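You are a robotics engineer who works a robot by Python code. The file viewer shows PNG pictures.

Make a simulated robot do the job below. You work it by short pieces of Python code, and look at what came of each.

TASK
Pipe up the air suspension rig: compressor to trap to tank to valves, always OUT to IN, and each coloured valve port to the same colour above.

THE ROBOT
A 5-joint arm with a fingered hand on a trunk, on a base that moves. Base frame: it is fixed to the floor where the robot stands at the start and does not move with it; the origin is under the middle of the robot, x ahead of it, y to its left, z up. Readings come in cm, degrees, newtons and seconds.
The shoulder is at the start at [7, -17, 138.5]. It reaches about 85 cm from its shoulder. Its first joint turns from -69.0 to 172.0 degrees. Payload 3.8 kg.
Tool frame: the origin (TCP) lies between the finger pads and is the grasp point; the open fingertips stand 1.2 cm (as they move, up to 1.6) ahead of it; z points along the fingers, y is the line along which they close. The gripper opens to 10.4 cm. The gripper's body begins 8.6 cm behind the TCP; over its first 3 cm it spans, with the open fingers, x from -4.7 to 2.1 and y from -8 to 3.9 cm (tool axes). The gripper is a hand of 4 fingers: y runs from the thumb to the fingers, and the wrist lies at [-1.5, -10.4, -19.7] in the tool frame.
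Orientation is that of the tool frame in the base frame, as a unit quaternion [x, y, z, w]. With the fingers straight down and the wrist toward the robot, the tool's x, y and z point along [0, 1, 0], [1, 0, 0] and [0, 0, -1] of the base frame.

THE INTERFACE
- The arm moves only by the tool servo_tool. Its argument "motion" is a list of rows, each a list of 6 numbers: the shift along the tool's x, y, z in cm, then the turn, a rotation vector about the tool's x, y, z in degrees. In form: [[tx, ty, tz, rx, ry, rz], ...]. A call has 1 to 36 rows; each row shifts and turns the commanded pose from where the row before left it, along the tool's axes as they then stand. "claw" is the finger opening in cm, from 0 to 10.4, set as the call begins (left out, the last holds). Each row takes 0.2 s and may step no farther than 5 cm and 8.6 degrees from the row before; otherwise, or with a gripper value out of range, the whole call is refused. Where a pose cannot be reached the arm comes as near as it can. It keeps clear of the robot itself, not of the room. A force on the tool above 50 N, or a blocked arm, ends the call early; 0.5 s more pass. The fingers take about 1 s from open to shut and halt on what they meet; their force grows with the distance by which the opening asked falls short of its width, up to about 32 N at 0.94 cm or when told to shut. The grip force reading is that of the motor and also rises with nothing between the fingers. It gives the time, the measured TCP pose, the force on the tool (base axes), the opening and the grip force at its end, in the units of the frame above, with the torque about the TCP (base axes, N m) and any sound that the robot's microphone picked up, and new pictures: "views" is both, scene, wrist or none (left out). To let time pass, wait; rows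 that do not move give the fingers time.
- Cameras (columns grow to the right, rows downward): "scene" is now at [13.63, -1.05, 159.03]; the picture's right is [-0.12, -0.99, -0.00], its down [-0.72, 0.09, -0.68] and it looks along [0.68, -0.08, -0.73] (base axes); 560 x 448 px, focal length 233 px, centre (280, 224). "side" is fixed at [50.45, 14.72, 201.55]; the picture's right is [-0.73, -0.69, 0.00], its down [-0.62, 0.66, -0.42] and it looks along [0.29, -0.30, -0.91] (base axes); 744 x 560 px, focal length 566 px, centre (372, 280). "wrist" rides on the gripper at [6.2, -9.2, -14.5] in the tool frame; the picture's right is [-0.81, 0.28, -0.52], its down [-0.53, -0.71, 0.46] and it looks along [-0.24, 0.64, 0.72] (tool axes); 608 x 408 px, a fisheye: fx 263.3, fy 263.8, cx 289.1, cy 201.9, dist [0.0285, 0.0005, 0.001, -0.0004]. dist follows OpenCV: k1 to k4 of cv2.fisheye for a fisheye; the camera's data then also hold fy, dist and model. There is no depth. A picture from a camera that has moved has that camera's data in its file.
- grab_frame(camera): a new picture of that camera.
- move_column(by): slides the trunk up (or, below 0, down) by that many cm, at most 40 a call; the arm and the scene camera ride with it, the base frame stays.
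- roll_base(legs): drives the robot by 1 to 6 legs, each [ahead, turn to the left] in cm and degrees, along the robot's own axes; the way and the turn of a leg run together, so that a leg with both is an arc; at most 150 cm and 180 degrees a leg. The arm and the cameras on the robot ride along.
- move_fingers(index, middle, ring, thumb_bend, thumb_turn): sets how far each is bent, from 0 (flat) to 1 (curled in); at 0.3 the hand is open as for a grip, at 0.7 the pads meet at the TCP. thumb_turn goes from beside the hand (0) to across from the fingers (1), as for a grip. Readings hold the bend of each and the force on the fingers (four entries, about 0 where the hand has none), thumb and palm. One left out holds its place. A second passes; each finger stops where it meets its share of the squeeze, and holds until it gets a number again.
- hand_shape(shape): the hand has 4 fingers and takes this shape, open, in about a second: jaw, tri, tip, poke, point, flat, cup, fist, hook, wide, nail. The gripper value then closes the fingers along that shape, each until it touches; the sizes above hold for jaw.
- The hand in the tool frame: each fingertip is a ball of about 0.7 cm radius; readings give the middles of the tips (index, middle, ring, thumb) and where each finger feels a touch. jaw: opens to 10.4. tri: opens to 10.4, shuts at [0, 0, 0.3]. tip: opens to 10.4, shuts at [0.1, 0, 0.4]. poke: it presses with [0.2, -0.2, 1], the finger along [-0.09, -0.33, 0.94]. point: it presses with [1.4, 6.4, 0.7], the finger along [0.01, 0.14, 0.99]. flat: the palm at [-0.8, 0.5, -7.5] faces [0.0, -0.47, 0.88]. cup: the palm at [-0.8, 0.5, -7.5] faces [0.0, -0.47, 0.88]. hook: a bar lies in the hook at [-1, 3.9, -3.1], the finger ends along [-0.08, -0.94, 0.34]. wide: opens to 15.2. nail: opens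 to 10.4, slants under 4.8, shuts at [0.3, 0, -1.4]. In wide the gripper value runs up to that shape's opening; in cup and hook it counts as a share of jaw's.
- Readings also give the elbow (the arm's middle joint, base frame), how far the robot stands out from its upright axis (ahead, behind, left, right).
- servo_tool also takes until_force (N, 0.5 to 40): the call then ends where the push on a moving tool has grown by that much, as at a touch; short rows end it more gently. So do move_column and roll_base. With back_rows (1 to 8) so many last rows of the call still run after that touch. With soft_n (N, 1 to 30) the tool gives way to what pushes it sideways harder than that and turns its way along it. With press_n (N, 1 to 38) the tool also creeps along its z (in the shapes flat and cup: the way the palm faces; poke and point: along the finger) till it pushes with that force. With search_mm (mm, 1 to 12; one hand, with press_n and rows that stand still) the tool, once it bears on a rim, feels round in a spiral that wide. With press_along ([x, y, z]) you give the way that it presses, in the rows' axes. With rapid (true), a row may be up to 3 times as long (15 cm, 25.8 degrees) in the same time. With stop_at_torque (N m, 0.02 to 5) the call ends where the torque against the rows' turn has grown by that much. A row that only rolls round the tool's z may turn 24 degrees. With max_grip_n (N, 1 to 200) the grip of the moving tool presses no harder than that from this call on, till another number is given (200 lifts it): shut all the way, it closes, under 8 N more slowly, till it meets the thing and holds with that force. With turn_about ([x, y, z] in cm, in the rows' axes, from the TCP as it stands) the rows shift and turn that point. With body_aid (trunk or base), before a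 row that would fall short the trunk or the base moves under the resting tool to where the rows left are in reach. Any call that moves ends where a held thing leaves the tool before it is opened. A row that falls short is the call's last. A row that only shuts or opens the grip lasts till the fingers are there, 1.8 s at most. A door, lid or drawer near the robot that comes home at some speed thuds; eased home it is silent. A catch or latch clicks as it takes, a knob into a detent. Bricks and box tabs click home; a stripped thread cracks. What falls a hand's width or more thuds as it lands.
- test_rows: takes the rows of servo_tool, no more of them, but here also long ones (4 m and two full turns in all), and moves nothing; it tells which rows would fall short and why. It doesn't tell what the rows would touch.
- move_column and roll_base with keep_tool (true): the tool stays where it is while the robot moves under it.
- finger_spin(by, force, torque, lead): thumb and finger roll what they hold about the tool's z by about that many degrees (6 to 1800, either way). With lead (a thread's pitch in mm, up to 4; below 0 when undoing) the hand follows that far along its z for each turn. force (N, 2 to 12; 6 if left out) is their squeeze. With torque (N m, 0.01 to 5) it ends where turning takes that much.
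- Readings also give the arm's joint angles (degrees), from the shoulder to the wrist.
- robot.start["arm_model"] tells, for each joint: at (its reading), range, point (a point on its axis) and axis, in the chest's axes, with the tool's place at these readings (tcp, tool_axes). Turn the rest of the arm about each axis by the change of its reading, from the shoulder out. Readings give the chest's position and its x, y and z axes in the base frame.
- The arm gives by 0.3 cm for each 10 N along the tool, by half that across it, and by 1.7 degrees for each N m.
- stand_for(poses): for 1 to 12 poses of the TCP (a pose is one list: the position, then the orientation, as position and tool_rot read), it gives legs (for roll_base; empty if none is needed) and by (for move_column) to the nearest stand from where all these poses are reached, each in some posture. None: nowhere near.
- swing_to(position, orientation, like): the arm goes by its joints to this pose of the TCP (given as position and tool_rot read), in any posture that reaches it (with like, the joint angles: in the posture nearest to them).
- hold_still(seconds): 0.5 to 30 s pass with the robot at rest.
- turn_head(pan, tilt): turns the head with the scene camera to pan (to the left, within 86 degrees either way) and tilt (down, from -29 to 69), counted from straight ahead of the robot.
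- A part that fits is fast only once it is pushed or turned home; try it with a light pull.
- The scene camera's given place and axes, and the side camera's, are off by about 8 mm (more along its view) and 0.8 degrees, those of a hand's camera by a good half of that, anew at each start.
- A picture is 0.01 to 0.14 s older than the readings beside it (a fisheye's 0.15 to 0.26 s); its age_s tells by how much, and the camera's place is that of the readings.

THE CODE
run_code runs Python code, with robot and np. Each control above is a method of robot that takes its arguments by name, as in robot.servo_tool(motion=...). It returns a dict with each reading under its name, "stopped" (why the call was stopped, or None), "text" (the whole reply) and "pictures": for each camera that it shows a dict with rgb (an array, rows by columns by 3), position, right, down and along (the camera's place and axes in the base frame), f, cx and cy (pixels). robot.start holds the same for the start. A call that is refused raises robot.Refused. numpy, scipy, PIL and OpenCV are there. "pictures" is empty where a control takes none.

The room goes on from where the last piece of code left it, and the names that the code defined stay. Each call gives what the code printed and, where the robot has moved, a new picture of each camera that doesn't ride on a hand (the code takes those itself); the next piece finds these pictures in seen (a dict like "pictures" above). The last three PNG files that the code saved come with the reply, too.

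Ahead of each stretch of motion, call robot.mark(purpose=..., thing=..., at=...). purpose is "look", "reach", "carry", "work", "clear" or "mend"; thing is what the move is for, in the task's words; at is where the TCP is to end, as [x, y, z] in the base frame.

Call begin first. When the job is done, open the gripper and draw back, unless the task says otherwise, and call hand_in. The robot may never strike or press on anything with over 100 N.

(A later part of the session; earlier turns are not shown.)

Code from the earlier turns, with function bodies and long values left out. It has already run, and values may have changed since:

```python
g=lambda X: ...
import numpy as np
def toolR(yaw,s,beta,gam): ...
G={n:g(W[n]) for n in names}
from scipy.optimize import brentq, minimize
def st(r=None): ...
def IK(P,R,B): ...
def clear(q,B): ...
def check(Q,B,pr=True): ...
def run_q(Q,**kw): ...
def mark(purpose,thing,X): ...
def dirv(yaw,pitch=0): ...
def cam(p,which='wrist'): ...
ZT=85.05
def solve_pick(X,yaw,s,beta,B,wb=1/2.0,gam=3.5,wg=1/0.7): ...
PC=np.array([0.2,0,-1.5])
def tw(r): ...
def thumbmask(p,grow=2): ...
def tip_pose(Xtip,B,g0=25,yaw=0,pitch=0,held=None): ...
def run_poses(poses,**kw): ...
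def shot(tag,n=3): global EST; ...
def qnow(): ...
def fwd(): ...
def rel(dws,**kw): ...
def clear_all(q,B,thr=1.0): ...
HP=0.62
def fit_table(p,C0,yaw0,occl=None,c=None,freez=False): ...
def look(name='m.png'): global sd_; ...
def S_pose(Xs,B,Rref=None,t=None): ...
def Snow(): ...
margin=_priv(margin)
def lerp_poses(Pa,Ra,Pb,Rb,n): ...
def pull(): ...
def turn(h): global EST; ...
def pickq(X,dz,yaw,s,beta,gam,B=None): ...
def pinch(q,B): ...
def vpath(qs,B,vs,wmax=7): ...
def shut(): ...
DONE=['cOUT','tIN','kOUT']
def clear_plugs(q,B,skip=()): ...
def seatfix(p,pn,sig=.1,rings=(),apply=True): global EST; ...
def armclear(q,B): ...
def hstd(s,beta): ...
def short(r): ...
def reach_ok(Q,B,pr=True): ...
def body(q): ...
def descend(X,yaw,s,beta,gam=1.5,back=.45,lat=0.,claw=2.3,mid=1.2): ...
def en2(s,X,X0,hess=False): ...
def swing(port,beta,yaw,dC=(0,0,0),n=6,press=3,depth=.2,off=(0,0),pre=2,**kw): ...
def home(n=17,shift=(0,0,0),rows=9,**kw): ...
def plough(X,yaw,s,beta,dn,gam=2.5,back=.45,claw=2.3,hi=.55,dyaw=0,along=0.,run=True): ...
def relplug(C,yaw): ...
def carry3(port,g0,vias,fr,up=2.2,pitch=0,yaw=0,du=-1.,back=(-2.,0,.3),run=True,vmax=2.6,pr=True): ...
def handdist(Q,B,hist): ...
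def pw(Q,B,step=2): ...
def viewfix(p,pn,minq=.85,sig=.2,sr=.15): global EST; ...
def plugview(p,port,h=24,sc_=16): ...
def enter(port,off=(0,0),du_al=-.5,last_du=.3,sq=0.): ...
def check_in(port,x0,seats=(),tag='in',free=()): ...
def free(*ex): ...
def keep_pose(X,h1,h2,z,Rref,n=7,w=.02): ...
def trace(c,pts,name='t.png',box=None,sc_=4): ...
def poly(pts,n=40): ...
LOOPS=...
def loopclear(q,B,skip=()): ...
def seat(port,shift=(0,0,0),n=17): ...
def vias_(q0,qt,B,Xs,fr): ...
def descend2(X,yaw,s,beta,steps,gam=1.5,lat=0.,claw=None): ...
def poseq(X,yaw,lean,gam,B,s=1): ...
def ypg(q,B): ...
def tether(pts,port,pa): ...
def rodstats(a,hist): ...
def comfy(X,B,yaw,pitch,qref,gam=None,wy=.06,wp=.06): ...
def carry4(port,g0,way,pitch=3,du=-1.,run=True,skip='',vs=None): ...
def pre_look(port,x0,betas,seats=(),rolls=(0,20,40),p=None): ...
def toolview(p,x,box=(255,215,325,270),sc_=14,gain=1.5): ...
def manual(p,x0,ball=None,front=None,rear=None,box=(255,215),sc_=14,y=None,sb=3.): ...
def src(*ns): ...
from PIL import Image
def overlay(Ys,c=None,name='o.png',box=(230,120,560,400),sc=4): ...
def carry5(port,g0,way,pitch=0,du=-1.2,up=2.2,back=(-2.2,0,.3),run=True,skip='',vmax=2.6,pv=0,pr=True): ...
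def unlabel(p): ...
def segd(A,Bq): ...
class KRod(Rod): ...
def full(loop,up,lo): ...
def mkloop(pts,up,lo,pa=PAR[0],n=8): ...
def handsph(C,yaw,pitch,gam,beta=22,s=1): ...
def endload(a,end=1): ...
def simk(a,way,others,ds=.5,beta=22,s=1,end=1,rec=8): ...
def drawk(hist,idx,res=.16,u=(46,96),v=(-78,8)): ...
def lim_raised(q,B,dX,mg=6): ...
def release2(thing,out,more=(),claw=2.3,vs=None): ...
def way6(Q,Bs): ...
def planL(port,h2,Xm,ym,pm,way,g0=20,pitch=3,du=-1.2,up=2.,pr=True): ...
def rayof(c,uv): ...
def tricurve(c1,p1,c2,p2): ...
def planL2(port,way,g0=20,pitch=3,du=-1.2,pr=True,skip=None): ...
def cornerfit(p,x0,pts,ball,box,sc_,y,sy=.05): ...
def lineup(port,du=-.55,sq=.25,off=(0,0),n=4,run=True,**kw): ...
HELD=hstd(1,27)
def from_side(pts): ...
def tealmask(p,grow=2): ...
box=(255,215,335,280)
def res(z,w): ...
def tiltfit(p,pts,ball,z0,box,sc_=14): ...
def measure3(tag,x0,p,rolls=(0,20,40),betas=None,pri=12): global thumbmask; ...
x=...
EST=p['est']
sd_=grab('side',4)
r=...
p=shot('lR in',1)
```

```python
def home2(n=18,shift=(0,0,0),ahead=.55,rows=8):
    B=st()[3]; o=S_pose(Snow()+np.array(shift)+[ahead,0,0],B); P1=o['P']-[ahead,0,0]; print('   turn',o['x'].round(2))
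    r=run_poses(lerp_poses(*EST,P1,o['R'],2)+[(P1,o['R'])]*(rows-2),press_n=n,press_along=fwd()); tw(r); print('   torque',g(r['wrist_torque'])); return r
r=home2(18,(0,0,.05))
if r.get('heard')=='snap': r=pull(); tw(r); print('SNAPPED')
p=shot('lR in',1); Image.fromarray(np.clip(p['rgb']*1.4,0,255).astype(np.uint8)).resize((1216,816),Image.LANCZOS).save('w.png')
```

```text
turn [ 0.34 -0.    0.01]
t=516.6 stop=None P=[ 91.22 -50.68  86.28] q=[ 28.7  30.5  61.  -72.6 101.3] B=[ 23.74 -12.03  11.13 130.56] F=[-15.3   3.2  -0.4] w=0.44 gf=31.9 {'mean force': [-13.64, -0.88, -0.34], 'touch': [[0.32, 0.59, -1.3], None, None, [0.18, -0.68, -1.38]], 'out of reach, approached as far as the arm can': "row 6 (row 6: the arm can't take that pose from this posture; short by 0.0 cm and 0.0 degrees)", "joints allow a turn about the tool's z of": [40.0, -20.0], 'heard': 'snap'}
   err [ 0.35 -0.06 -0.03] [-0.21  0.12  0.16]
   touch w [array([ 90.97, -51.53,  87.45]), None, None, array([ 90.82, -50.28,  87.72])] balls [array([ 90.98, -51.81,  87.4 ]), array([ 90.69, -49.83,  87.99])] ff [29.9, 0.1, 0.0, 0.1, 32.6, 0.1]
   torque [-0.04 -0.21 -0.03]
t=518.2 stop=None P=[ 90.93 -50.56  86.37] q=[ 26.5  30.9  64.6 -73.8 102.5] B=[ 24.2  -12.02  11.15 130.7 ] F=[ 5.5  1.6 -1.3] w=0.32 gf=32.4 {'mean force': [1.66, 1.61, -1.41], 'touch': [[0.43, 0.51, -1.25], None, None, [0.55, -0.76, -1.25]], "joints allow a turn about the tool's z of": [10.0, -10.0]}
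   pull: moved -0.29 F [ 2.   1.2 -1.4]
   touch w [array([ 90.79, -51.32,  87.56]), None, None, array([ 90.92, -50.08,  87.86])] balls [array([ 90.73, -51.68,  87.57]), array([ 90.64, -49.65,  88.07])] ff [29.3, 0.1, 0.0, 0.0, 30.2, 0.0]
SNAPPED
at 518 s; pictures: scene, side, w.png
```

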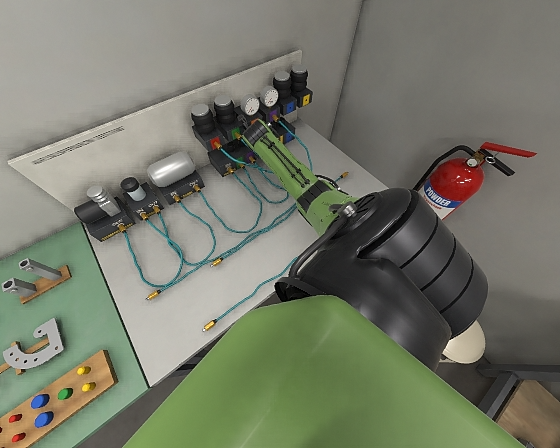

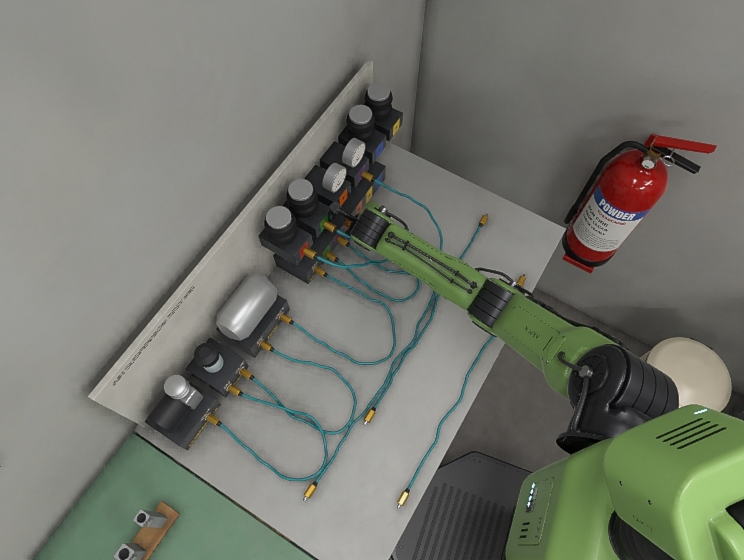

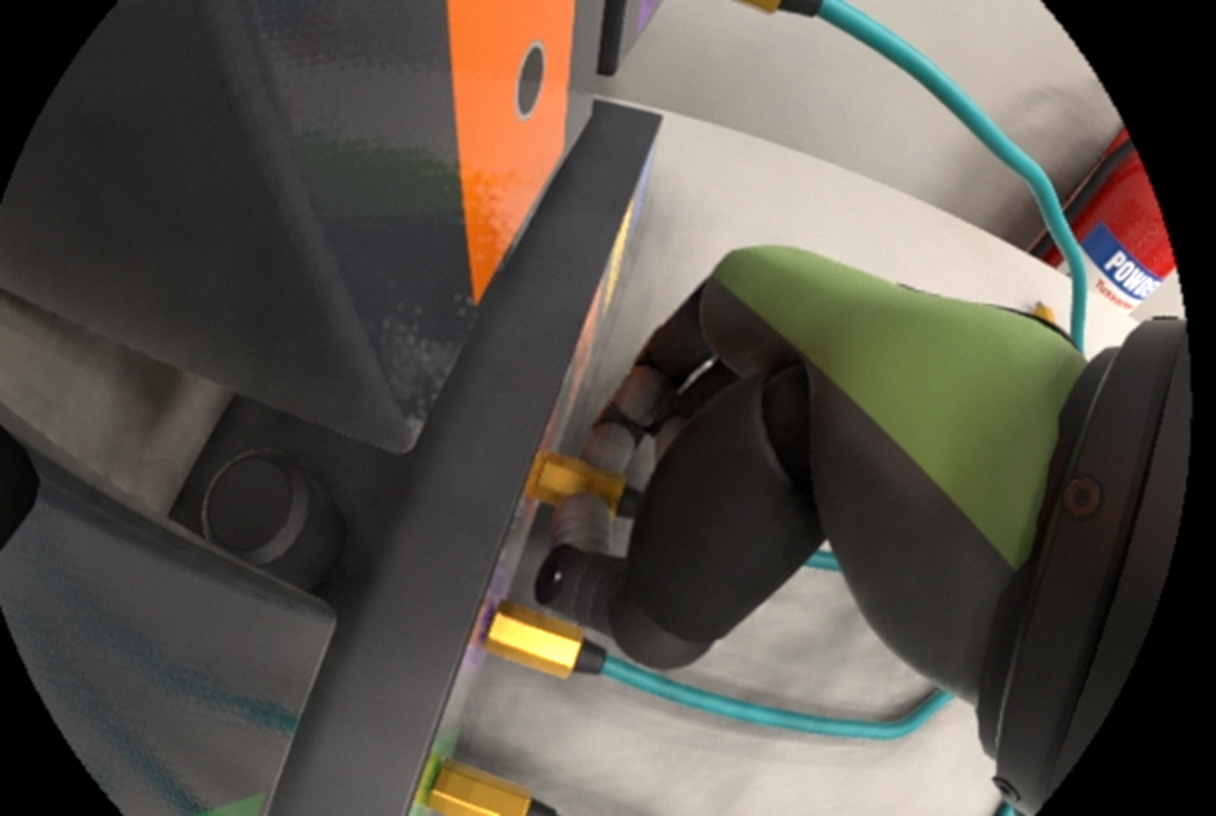

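```python
DONE.append('lR')
def scan_pick(X,yaw,s,beta,uv=(24,-12),hr=range(-70,31,10),zr=(118,126,134,142,148),n=8):
    out=[]
    for z_ in zr:
        for h_ in hr:
            B_=np.array([uv[0],uv[1],h_,z_],float); o=solve_pick(np.array([X[0],X[1],ZT+.85]),yaw,s,beta,B_,gam=2.)
            out.append((round(o['cost']+(0 if o['ok'] else 100)+(max(0,6-margin(o['q']))/3)**2+(max(0,3-body(o['q']))/1.5)**2+(max(0,3-armclear(o['q'],B_))/1.5)**2,1),h_,z_,o['x'].round(1),o['q'].round(0),armclear(o['q'],B_),round(body(o['q']))))
    out.sort(key=lambda a:a[0])
    for o in out[:n]: print('  ',o)
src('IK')
for nm,X_,y_ in (('R9',(51.72,-59.39),-90),('R5',(66.16,-69.34),-88),('R4',(67.77,-51.05),-78)):
    print(nm); scan_pick(X_,y_,1,24,n=5)
```

```text
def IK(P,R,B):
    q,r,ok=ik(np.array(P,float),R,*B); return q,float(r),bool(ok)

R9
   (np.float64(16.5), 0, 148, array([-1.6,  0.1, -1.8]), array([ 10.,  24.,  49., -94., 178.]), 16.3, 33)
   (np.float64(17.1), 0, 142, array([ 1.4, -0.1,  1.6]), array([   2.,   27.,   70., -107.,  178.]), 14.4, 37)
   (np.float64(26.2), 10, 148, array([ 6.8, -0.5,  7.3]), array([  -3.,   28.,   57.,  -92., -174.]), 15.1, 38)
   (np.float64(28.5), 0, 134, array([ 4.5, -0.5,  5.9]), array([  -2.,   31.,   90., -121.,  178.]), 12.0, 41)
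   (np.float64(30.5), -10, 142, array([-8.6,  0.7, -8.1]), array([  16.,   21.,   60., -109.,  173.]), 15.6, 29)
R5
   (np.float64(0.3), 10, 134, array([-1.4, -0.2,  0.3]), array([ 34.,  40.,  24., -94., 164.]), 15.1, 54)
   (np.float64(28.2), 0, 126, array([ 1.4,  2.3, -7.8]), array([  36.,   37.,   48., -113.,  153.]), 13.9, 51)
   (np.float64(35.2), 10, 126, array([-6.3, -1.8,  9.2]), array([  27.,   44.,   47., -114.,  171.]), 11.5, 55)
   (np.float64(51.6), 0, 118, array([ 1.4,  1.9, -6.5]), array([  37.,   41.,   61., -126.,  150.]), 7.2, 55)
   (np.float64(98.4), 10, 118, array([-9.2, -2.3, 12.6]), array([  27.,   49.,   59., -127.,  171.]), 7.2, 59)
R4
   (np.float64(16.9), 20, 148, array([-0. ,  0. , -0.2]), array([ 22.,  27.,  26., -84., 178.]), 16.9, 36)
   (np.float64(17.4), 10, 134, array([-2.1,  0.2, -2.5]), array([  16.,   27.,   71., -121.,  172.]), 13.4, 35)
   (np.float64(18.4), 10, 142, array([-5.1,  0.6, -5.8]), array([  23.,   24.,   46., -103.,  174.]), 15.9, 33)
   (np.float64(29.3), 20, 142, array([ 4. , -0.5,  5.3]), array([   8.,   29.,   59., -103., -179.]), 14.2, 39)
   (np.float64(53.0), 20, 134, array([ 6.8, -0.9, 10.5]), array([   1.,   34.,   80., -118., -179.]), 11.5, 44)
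at 518 s; pictures: none, as the robot has not moved
```

```python
def exact_stands(X,yaw,s,beta,gam,uv,zr,hr=np.arange(-40,41,2.5)):
    R=toolR(yaw,s,beta,gam); P=np.array([X[0],X[1],ZT+.85])-R@PC; out=[]
    for z_ in zr:
        v=[IK(P,R,(uv[0],uv[1],h_,z_)) for h_ in hr]
        for i in range(len(hr)-1):
            if v[i][2] and v[i+1][2] and v[i][1]*v[i+1][1]<=0:
                h_=brentq(lambda h:IK(P,R,(uv[0],uv[1],h,z_))[1],hr[i],hr[i+1]); q=IK(P,R,(uv[0],uv[1],h_,z_))[0]; out.append((round(h_,1),z_,q.round(0).tolist()))
    return out
for nm,X_,y_ in (('R9',(51.72,-59.39),-89),('R5',(66.16,-69.34),-88),('R4',(67.77,-51.05),-78)):
    for be in (12,24):
        for dy in (0,6):
            print(nm,be,dy,exact_stands(X_,y_+dy,1,be,2.5,(24,-12),(134,140,147)))
```

```text
R9 12 0 [(-11.9, 134, [13.0, 23.0, 81.0, -124.0, 160.0]), (-10.2, 140, [12.0, 22.0, 69.0, -113.0, 162.0]), (-7.2, 147, [15.0, 21.0, 49.0, -96.0, 164.0])]
R9 12 6 [(-10.5, 134, [10.0, 25.0, 85.0, -123.0, 156.0]), (-8.6, 140, [9.0, 23.0, 73.0, -112.0, 159.0]), (-5.4, 147, [11.0, 22.0, 54.0, -96.0, 161.0])]
R9 24 0 [(-4.8, 134, [4.0, 28.0, 87.0, -123.0, 173.0]), (-2.4, 140, [3.0, 26.0, 75.0, -111.0, 176.0]), (1.3, 147, [6.0, 25.0, 56.0, -96.0, 178.0])]
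R9 24 6 [(-3.6, 134, [0.0, 29.0, 91.0, -121.0, 170.0]), (-0.9, 140, [-0.0, 28.0, 79.0, -110.0, 173.0]), (3.1, 147, [1.0, 26.0, 60.0, -95.0, 176.0])]
R5 12 0 []
R5 12 6 [(5.4, 134, [41.0, 38.0, 20.0, -92.0, 148.0])]
R5 24 0 [(8.6, 134, [33.0, 39.0, 29.0, -95.0, 164.0])]
R5 24 6 [(7.5, 134, [27.0, 39.0, 39.0, -97.0, 160.0])]
R4 12 0 [(4.8, 134, [22.0, 23.0, 67.0, -121.0, 162.0]), (6.6, 140, [23.0, 23.0, 53.0, -108.0, 164.0]), (11.4, 147, [31.0, 23.0, 20.0, -85.0, 166.0])]
R4 12 6 [(6.3, 134, [19.0, 25.0, 71.0, -120.0, 158.0]), (8.1, 140, [19.0, 24.0, 58.0, -108.0, 160.0]), (12.1, 147, [24.0, 24.0, 32.0, -88.0, 162.0])]
R4 24 0 [(11.8, 134, [13.0, 28.0, 74.0, -120.0, 174.0]), (14.1, 140, [14.0, 27.0, 60.0, -108.0, 176.0]), (18.6, 147, [19.0, 26.0, 34.0, -89.0, 178.0])]
R4 24 6 [(13.0, 134, [10.0, 30.0, 78.0, -119.0, 170.0]), (15.4, 140, [10.0, 28.0, 65.0, -107.0, 173.0]), (19.7, 147, [13.0, 27.0, 42.0, -90.0, 176.0])]
at 518 s; pictures: none, as the robot has not moved
```

```python
print([exact_stands((66.16,-69.34),-88+dy,1,be,2.5,(24,-12),(128,130.6,133)) for be,dy in ((24,0),(24,4),(20,0),(27,0))])
D0=list(DONE)
def ins_table(port,s,beta,hs_,zs_,g0=25,uv=(24,-12)):
    for z_ in zs_:
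        for h_ in hs_:
            B_=np.array([uv[0],uv[1],h_,z_],float); o=tip_pose(G[port]+[1,0,0],B_,g0,held=hstd(s,beta))
            if o is None: print('  ',port,z_,h_,None); continue
            print('  ',port,z_,h_,'gam',round(o['gam'],1),o['q'].round(0),'body',round(body(o['q'])),clear_all(o['q'],B_,.6),clear_plugs(o['q'],B_)[:2],armclear(o['q'],B_),loopclear(o['q'],B_)[:3])
ins_table('lO',1,25,(-5,0,6),(126,130.6))
DONE.append('lO'); ins_table('uO',1,20,(-10,0,10,20),(130.6,138,146)); DONE[:]=D0
```

```text
[[(4.8, 128, [30.0, 40.0, 48.0, -110.0, 161.0]), (6.0, 130.6, [31.0, 39.0, 41.0, -104.0, 162.0]), (7.7, 133, [32.0, 39.0, 33.0, -98.0, 163.0])], [(4.6, 128, [28.0, 40.0, 52.0, -110.0, 159.0]), (5.6, 130.6, [28.0, 39.0, 46.0, -105.0, 160.0]), (7.0, 133, [28.0, 39.0, 39.0, -99.0, 161.0])], [(3.4, 128, [34.0, 39.0, 44.0, -110.0, 157.0]), (4.6, 130.6, [34.0, 38.0, 37.0, -104.0, 159.0]), (6.5, 133, [36.0, 39.0, 28.0, -97.0, 159.0])], [(6.0, 128, [28.0, 40.0, 50.0, -110.0, 164.0]), (7.2, 130.6, [28.0, 40.0, 43.0, -105.0, 165.0]), (8.8, 133, [29.0, 40.0, 36.0, -99.0, 166.0])]]
   lO 126 -5 gam 20.5 [ 48.  18.  47. -71.  87.] body 34 [(17, 13, -0.1)] (-0.09, 'uP') 12.8 (-0.5, 'P', 14)
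   lO 126 0 gam 16.3 [ 41.  23.  55. -74.  90.] body 39 [(17, 13, -0.1)] (0.3, 'uP') 12.6 (-0.0, 'P', 14)
   lO 126 6 gam 10.8 [ 34.  30.  62. -75.  94.] body 44 [(17, 13, -0.1)] (0.34, 'lR') 11.3 (0.8, 'P', 14)
   lO 130.6 -5 gam 21.5 [ 49.  17.  34. -61.  87.] body 34 [(17, 13, -0.1)] (-0.16, 'uP') 12.6 (-0.6, 'P', 14)
   lO 130.6 0 gam 17.5 [ 42.  22.  45. -64.  90.] body 38 [(17, 13, -0.1)] (0.17, 'uP') 12.8 (-0.2, 'P', 14)
   lO 130.6 6 gam 12.5 [ 34.  29.  53. -67.  95.] body 42 [(17, 13, -0.1)] (0.45, 'lR') 13.0 (0.5, 'P', 14)
   uO 130.6 -10 gam 28.3 [ 56.   9.  51. -89.  84.] body 27 [] (0.4, 'uP') 13.8 (0.8, 'P', 1)
   uO 130.6 0 gam 20.3 [ 46.  20.  66. -94.  87.] body 36 [] (0.54, 'uP') 13.3 (0.9, 'P', 1)
   uO 130.6 10 gam 10.2 [ 36.  32.  77. -97.  93.] body 46 [] (1.13, 'uP') 13.2 (1.5, 'P', 1)
   uO 130.6 20 gam -2.3 [ 22.  45.  85. -99. 102.] body 54 [] (2.07, 'uG') 13.4 (2.3, 'G', 9)
   uO 138 -10 gam 28.5 [ 54.   9.  40. -76.  85.] body 26 [] (0.4, 'uP') 14.8 (0.8, 'P', 1)
   uO 138 0 gam 20.9 [ 43.  19.  58. -83.  89.] body 35 [] (0.52, 'uP') 14.3 (0.9, 'P', 1)
   uO 138 10 gam 11.6 [ 32.  30.  69. -86.  96.] body 43 [] (1.02, 'uP') 14.1 (1.4, 'P', 1)
   uO 138 20 gam 0.8 [ 19.  41.  76. -88. 105.] body 50 [] (1.87, 'uP') 14.2 (2.2, 'P', 1)
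   uO 146 -10 None
   uO 146 0 gam 22.5 [ 44.  17.  40. -66.  90.] body 33 [] (0.47, 'uP') 15.3 (0.8, 'P', 1)
   uO 146 10 gam 14.3 [ 32.  27.  54. -71.  97.] body 40 [] (0.85, 'uP') 15.0 (1.2, 'P', 1)
   uO 146 20 gam 5.1 [ 20.  37.  63. -74. 107.] body 46 [] (1.51, 'uP') 15.0 (1.9, 'P', 1)
at 518 s; pictures: none, as the robot has not moved
```

```python
B=st()[3]; mark('clear','plug in the red valve port',[78,-54,102])
r=rel([[0,-.2,0]],claw=1.5); B=st()[3]; P,R=EST; q0=qnow()
qa=lim_raised(q0,B,R@[0,0,-1.6]+[-.3,-.2,0]); qb=lim_raised(q0,B,np.array([-4.,-1,6.])); qc=lim_raised(q0,B,np.array([-9.,-1.5,15.5]))
Q=vpath([q0,qa,qb,qc],B,[.6,1.2,2.2,1.5]); m=check(Q,B); print([(loopclear(q,B)[:2],clear_plugs(q,B)[:2]) for q in Q[::2]]); assert m>.2 and reach_ok(Q,B)
r=run_q(Q,claw=2.3); assert not r['stopped']
mark('reach','hose for the orange line',[66.2,-69.3,ZT+4.5])
r=turn(5.8)
look(); overlay([],box=(290,160,500,350),sc=5,c=cam(sd_,'side'))
```

```text
t=518.9 stop=None P=[ 90.76 -50.75  86.4 ] q=[ 26.5  31.1  64.5 -73.8 102.6] B=[ 23.98 -12.1   11.11 130.8 ] F=[ 0.7  1.3 -0.2] w=0.83 gf=0.1 {'touch': [None, None, None, [0.49, -0.81, -1.34]], "joints allow a turn about the tool's z of": [0.0, -10.0]}
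rows 12 minclear (0.72, 17, 13) at 0 margin 6.0
 tcp [[90.5, -50.8, 86.9], [90.0, -51.1, 87.6], [89.4, -51.3, 88.5], [88.5, -51.5, 89.6], [87.6, -51.6, 91.0], [86.7, -51.8, 92.7], [85.9, -51.9, 94.6], [85.1, -52.0, 96.3], [84.3, -52.0, 97.8], [83.5, -52.1, 99.3], [82.7, -52.3, 100.6], [81.9, -52.4, 101.8]] [ 81.86 -52.44 101.8 ]
[((0.3, 'G'), (-0.02, 'lR')), ((1.2, 'G'), (1.43, 'lR')), ((2.0, 'P'), (1.95, 'uP')), ((0.1, 'P'), (1.05, 'uP')), ((0.5, 'P'), (2.1, 'uP')), ((2.7, 'P'), (4.2, 'uP'))]
t=521.7 stop=None P=[ 82.83 -52.23  99.74] q=[  17.2   42.   100.2 -105.   106.5] B=[ 24.01 -12.12  11.14 130.79] F=[ 0.3  0.1 -0.1] w=2.29 gf=0.1 {'out of reach, approached as far as the arm can': "row 11 (row 11: the arm can't take that pose from this posture; short by 1.0 cm and 0.0 degrees)", "joints allow a turn about the tool's z of": [20.0, -10.0]}
   err [ 0.96  0.21 -2.06] [ 1.21 -0.13  0.93]
base -5.3 (8.79, 9, 11)
t=522.8 stop=None P=[ 79.04 -57.5   99.98] q=[  17.2   41.9  100.1 -104.9  106.5] B=[ 24.04 -11.94   5.79 130.66] F=[ 0.9 -0.5  0.6] w=2.29 gf=0.1 
[([91.49, 1.6], 1.0, 88), ([91.46, -5.51], 1.0, 89), ([67.77, -51.05], 102.0, 62), ([67.06, 2.42], 88.0, 101), ([66.17, -69.84], 99.0, 31), ([64.9, -15.82], 90.0, 90), ([51.17, -6.03], 99.0, 44)]
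at 523 s; pictures: scene, side, m.png, o.png
```

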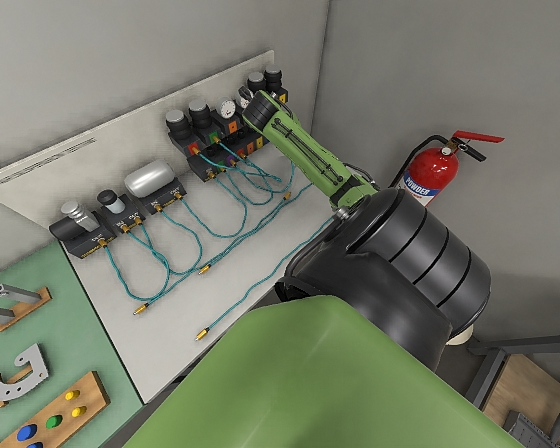

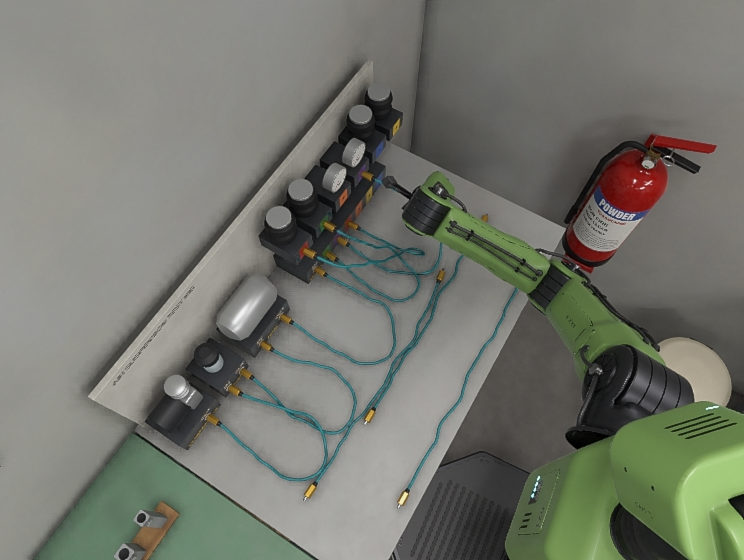

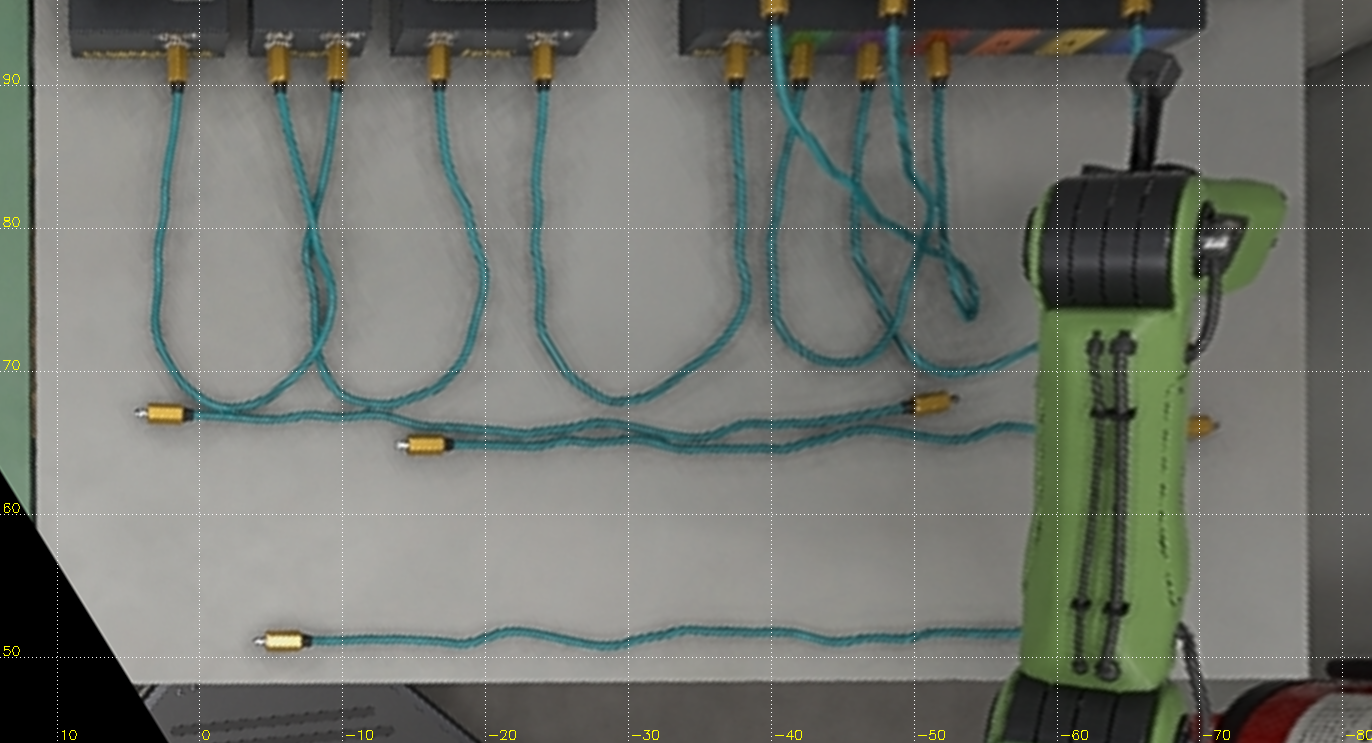

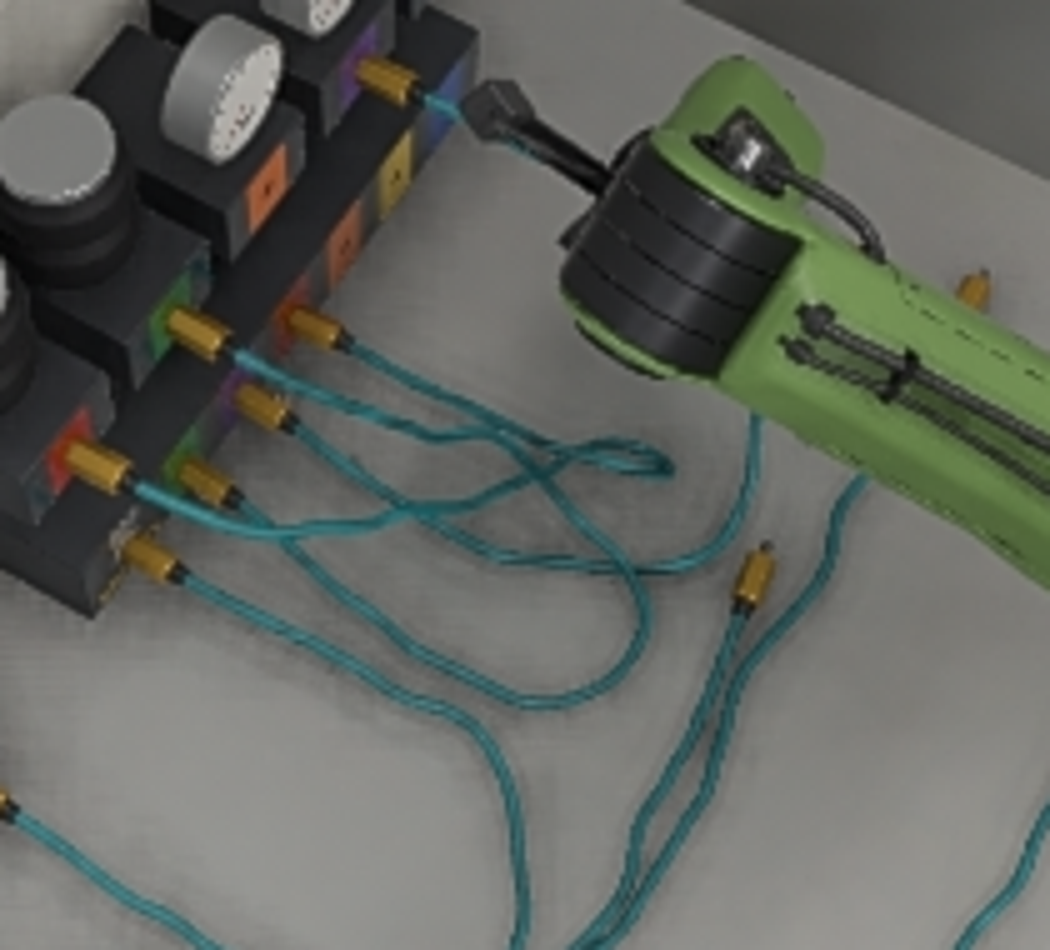

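```python
Rp=np.vstack([G['uR']-[2.9,0,0],from_side([(270,535,99.4),(400,515,98.5),(500,488,97.5),(600,445,95.8),(670,468,91),(620,468,86.8),(500,418,85.9)]),G['lR']-[2.9,0,0]])
Gp=np.vstack([G['uG']-[2.9,0,0],from_side([(330,398,99.5),(430,435,98.3),(500,435,97),(570,495,94.7),(640,590,90.7),(625,665,87.5),(540,705,85.6),(400,635,85.7),(300,555,86.8)]),G['lG']-[2.9,0,0]])
LOOPS['R']=poly(Rp); LOOPS['G']=poly(Gp); print(Rp.round(1))
R5=np.array([66.16,-69.34]); B=st()[3]; q0=qnow(); HELD=hstd(1,24); HELD['x']=np.r_[HELD['C'],24,0,0]
qh=pickq(R5-dirv(-88)[:2]*.45,3.8,-88,1,26,2.); qp=pickq(R5-dirv(-88)[:2]*.45,0,-88,1,26,2.); print(clear(qp,B),loopclear(qp,B),armclear(qp,B))
vq=vias_(q0,qh,B,[(74,-63,102),(68.5,-68,96)],[.35,.8])
Q=vpath([q0]+vq+[qh],B,[1.2,2.8,2.4,1.]); check(Q,B); print(reach_ok(Q,B))
for q in Q[::2]: print(pinch(q,B).round(1),q.round(0),clear(q,B),loopclear(q,B),ypg(q,B))
```

```text
[[ 89.3 -34.7 100. ]
 [ 83.5 -35.9  99.4]
 [ 79.8 -39.8  98.5]
 [ 77.2 -43.5  97.5]
 [ 75.1 -48.3  95.8]
 [ 72.9 -51.3  91. ]
 [ 75.6 -52.2  86.8]
 [ 81.8 -51.9  85.9]
 [ 89.4 -50.6  87.6]]
   pickq [ 66.1 -68.9] 3.8 True [-0.3 -0.1  0.7] [  28.   41.   52. -113.  163.]
   pickq [ 66.1 -68.9] 0 True [ 0.9  0.5 -1.9] [  29.   39.   44. -105.  162.]
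(0.22, 2, 0) (0.1, 'P', 16, [79.0, -58.0, 97.0]) 13.9
rows 15 minclear (4.04, 2, 0) at 14 margin -5.3
 tcp [[78.3, -58.3, 100.3], [76.3, -60.7, 100.8], [74.4, -63.1, 100.6], [72.9, -65.3, 98.9], [70.5, -67.3, 96.4], [67.9, -68.9, 93.5], [66.8, -69.4, 90.5], [66.2, -69.4, 88.3]] [ 66.21 -69.38  88.27]
   TEST would fall short: row 4, 5, 7, 9, 11, 13 (row 4: joint 4 at its end (1 is at the shoulder); short by 0.5 cm and 2.0 degrees; another posture of the arm reaches the last pose; with body_aid the robot looks for a place from which the rows are in reach)
fingertips at the last pose, as now bent (base frame): [[77.0, -54.5, 89.4], [78.6, -51.5, 91.9], [78.4, -49.7, 92.0], [80.7, -53.6, 89.6]]
False
[ 77.9 -58.3 101.7] [  18.   42.   99. -108.  109.] (12.09, 17, 13) (3.2, 'P', 31, [81.0, -58.0, 98.0]) [-15, 0, 1]
[ 76.  -60.5 102.2] [  20.   44.   97. -114.  115.] (12.51, 17, 13) (4.2, 'P', 33, [80.0, -58.0, 98.0]) [-26, -1, 1]
[ 74.1 -62.9 102.1] [  21.   45.   92. -118.  124.] (12.73, 17, 13) (4.7, 'P', 9, [80.0, -58.0, 98.0]) [-39, 0, 2]
[ 72.5 -65.  100.4] [  22.   45.   85. -119.  134.] (12.35, 17, 13) (4.9, 'P', 9, [77.0, -58.0, 97.0]) [-52, 1, 3]
[ 70.3 -66.9  97.8] [  23.   44.   76. -120.  144.] (12.15, 2, 0) (6.2, 'P', 9, [76.0, -59.0, 96.0]) [-65, 1, 2]
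[ 67.7 -68.4  94.9] [  25.   44.   66. -120.  153.] (9.32, 2, 0) (7.1, 'P', 15, [79.0, -58.0, 97.0]) [-78, 2, 1]
[ 66.7 -68.9  91.9] [  27.   42.   58. -116.  160.] (6.25, 2, 0) (4.6, 'P', 16, [81.0, -58.0, 98.0]) [-85, 2, 1]
[ 66.1 -68.9  89.7] [  28.   41.   52. -113.  163.] (4.04, 2, 0) (2.7, 'P', 16, [80.0, -58.0, 98.0]) [-88, 3, 2]
at 523 s; pictures: scene, side
```

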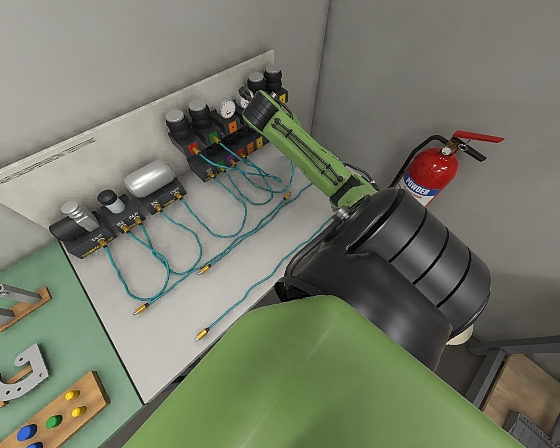

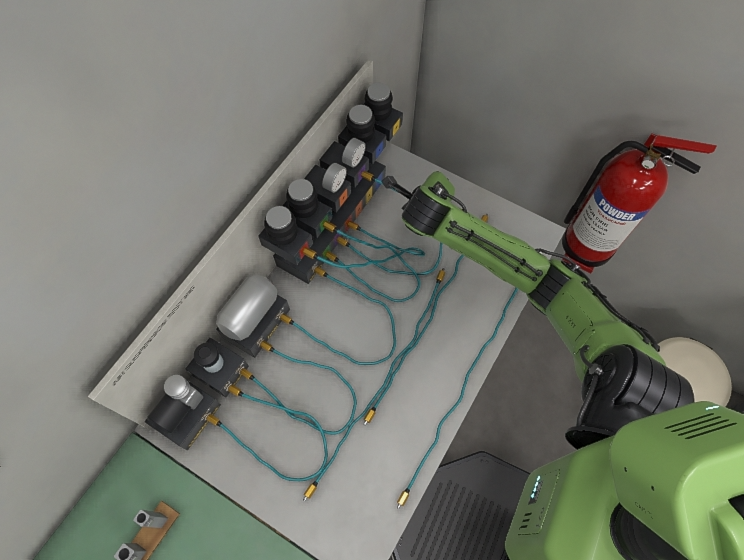

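```python
def lvias(q0,qt,B,Xs,fr,mg=8):
    out=[]
    for X_,f in zip(Xs,fr):
        q=q0+(qt-q0)*f; out.append(lim_raised(q,B,np.array(X_)-pinch(q,B),mg))
    return out
qh=lim_raised(qp,B,np.array([0,0,3.6]),7); print(qh.round(0),ypg(qh,B))
vq=lvias(q0,qh,B,[(74,-63,101.5),(68,-68.2,95.5)],[.35,.8])
Q=vpath([q0]+vq+[qh],B,[1.2,2.8,2.4,1.]); m=check(Q,B); print([loopclear(q,B)[:2] for q in Q[::2]]); assert m>1 and reach_ok(Q,B)
r=run_q(Q+[Q[-1]]); assert not short(r)
p=shot('R5 hover',2); Image.fromarray(np.clip(p['rgb']*1.2,0,255).astype(np.uint8)).resize((1216,816),Image.LANCZOS).save('w.png')
C,yw,img=fit_table(p,[R5[0],R5[1],ZT+HP],-88,occl=thumbmask(p)|tealmask(p,1)); relplug(C,yw); Image.fromarray(img).save('h.png')
```

```text
[  14.   42.   70. -108.  165.] [-76, 11, 6]
rows 14 minclear (3.21, 7, 0) at 13 margin 6.7
 tcp [[78.4, -58.4, 100.1], [76.6, -61.0, 100.4], [74.4, -63.5, 99.9], [71.9, -65.6, 97.2], [69.0, -68.4, 94.6], [67.1, -70.2, 91.7], [66.6, -70.0, 89.0]] [ 66.53 -69.6   88.06]
[(3.1, 'P'), (3.9, 'P'), (4.2, 'P'), (4.2, 'P'), (6.6, 'P'), (7.0, 'P'), (4.8, 'P')]
t=526.1 stop=None P=[ 66.41 -69.59  87.71] q=[  14.1   42.1   70.2 -108.   165.3] B=[ 24.1  -11.99   5.85 130.71] F=[-0.6 -0.2  0.7] w=2.29 gf=0.0 {"joints allow a turn about the tool's z of": [0.0, 0.0]}
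   err [-0.12  0.01 -0.35] [-0.03 -0.13 -0.14]
table plug [ 66.07 -69.4   85.67] yaw -91.0  cost/n 0.66
   pinch behind centre 0.3 lat 0.09 hand yaw 104.6 ball z [np.float64(88.97), np.float64(89.41)]
at 526 s; pictures: scene, side, w.png, h.png
```

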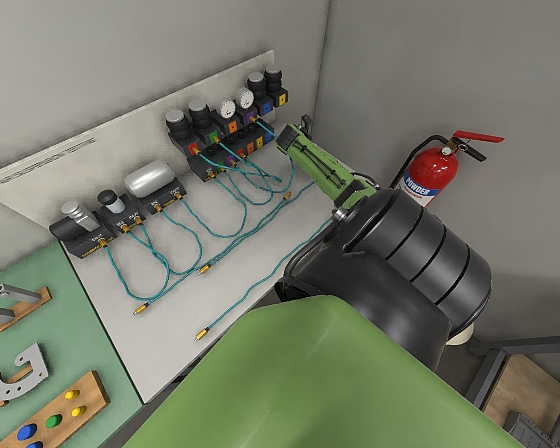

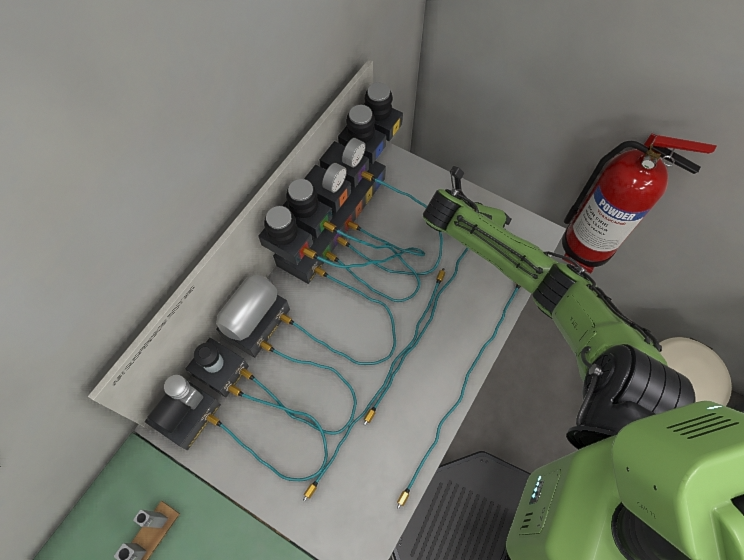

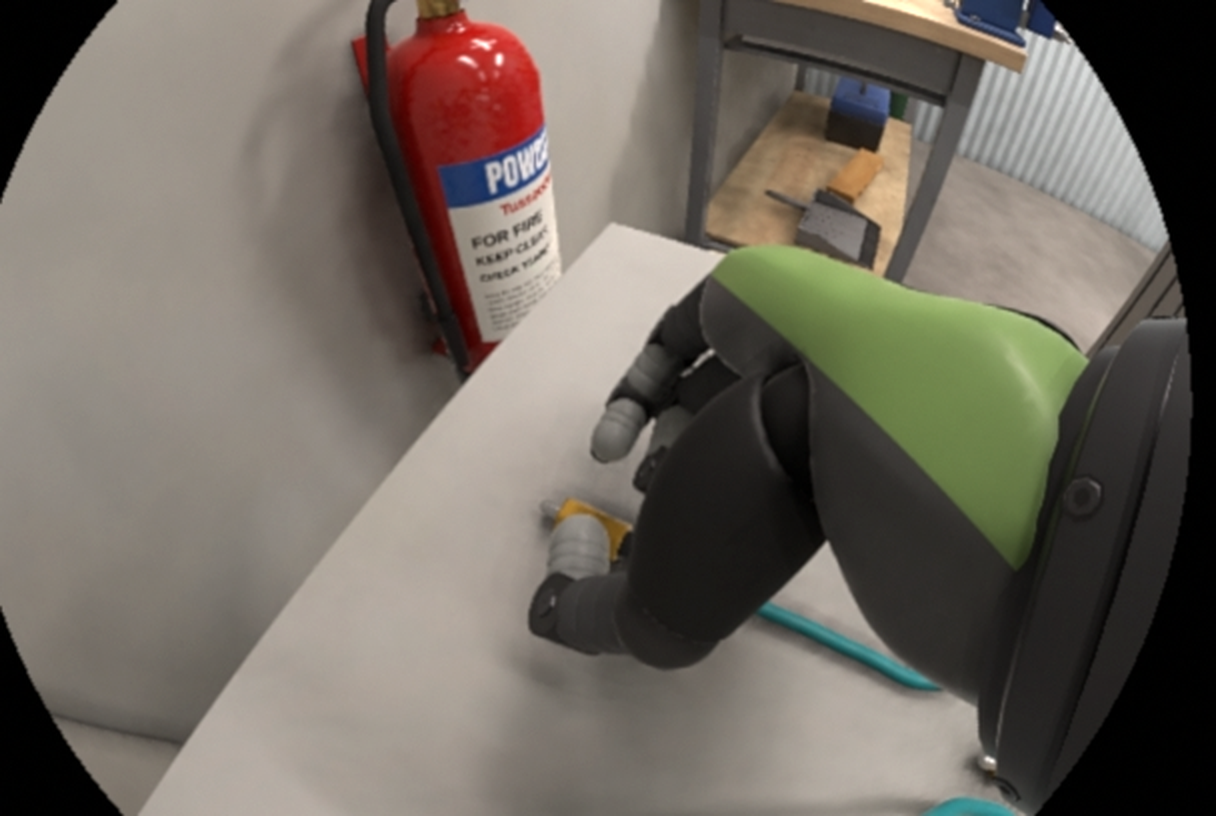

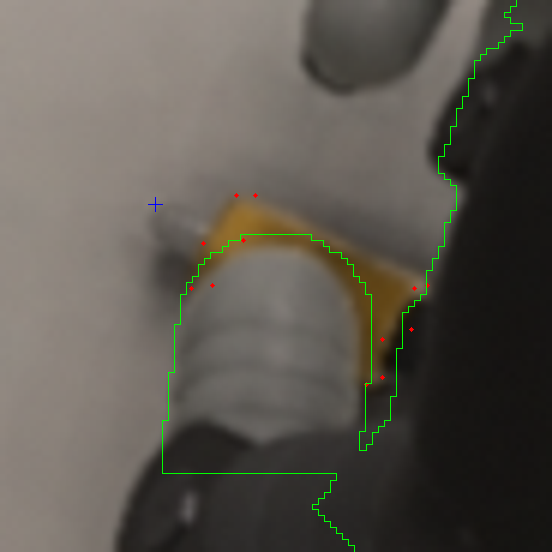

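```python
C=np.array([66.13,-69.36,ZT+HP]); yw=-88.
mark('reach','hose for the orange line',[C[0],C[1],ZT-.5])
r=descend(C,yw,1,28,gam=1.5,back=.4)
p=shot('R5 landed',1); C2,yw2,img=fit_table(p,C,yw,occl=thumbmask(p)); relplug(C2,yw2); Image.fromarray(img).save('h.png')
```

```text
pickq [ 66.1 -69. ] 1.2 True [ 1.1  0.6 -2.7] [  28.   39.   47. -108.  163.]
   pickq [ 66.1 -69. ] 0.15 True [ 1.6  0.8 -3.5] [  28.   39.   45. -106.  162.]
rows 7 minclear (0.37, 2, 0) at 6 margin 6.9
 tcp [[66.9, -70.0, 87.7], [67.1, -70.1, 87.4], [67.0, -69.9, 86.8], [66.6, -69.6, 86.1], [66.1, -69.4, 85.5], [66.1, -69.4, 85.0], [66.2, -69.4, 84.6]] [ 66.2 -69.4  84.6]
t=528.0 stop=None P=[ 66.14 -69.33  84.51] q=[  28.5   38.9   45.  -105.5  162. ] B=[ 24.11 -12.     5.85 130.71] F=[-0.8  0.3  0.2] w=2.29 gf=0.0 {"joints allow a turn about the tool's z of": [0.0, 0.0]}
   err [-0.07  0.07 -0.09] [ 0.05 -0.11 -0.05]
t=528.8 stop=None P=[ 66.06 -69.6   84.36] q=[  28.5   38.9   44.6 -105.2  162.1] B=[ 24.09 -11.94   5.85 130.72] F=[-0.4  0.2  3.6] w=2.32 gf=0.1 {'mean force': [-0.08, 0.04, 0.65], 'touch': [[-0.28, 2.23, -0.8], None, None, None], "joints allow a turn about the tool's z of": [0.0, 0.0]}
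   touch w [array([ 63.77, -69.15,  84.87]), None, None, None] balls [array([ 64.07, -69.45,  85.68]), array([ 67.8 , -69.17,  85.89])] ff [3.5, 0.0, 0.1, 0.0, 0.0, 0.1]
   torque [ 0.02  0.08 -0.01]
table plug [ 66.08 -69.47  85.67] yaw -87.8  cost/n 0.99
   pinch behind centre 0.25 lat -0.13 hand yaw 93.6 ball z [np.float64(85.69), np.float64(85.89)]
at 529 s; pictures: scene, side, h.png
```

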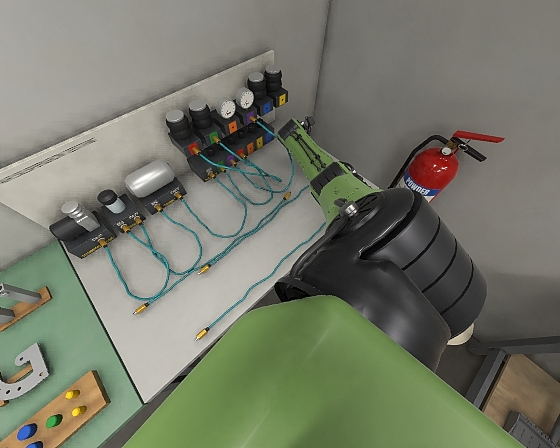

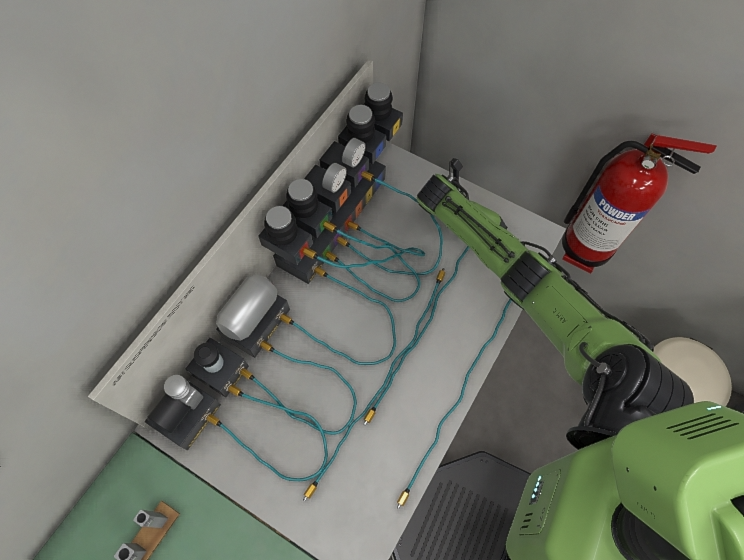

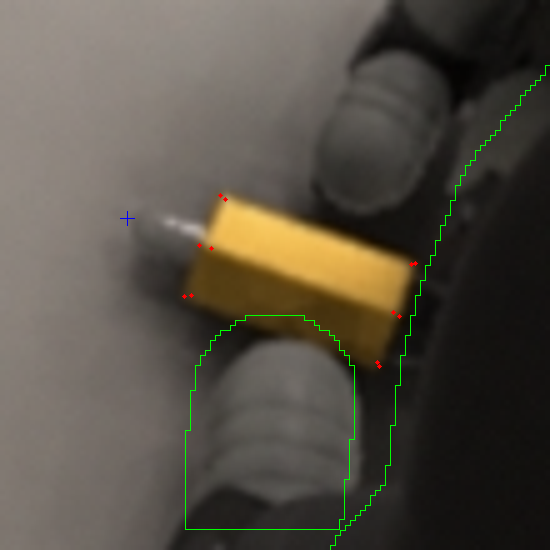

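```python
r=shut()
p=shot('R5 held',1); x,img=measure3('R5 held',[.55,-.1,-1.05,24,0,0.],p,rolls=(0,25),betas=(24,)); Image.fromarray(toolview(p,x,box,14,1.5)).save('t.png')
```

```text
t=531.0 stop=None P=[ 66.19 -69.5   84.45] q=[  28.7   38.9   44.4 -105.1  162. ] B=[ 24.07 -11.94   5.83 130.72] F=[-0.2 -2.2  4.2] w=0.8 gf=31.6 {'mean force': [-0.35, -0.25, 3.02], 'touch': [[0.32, 0.54, -1.09], None, None, [0.3, -0.86, -1.23]], "joints allow a turn about the tool's z of": [0.0, 0.0]}
   touch w [array([ 65.59, -69.38,  85.55]), None, None, array([ 66.98, -69.22,  85.73])] balls [array([ 65.19, -69.26,  85.78]), array([ 67.36, -69.03,  86.01])] ff [29.2, 0.0, 0.0, 0.1, 31.7, 0.0]
    R5 held 0.76 [ 0.65 -0.07 -1.25 12.76 -9.58 -5.72] tip [ 2.76 -0.44 -0.78]
    R5 held 0.83 [ 0.42  0.11 -0.92 19.87 -4.81  2.56] tip [ 2.48 -0.08 -0.18]
   tip [ 66.66 -71.61  86.3 ] S [ 66.61 -71.37  86.25] dir [ 0.22 -0.95  0.21] tmid [ 0.31 -0.16 -1.16]
at 531 s; pictures: scene, side, t.png
```

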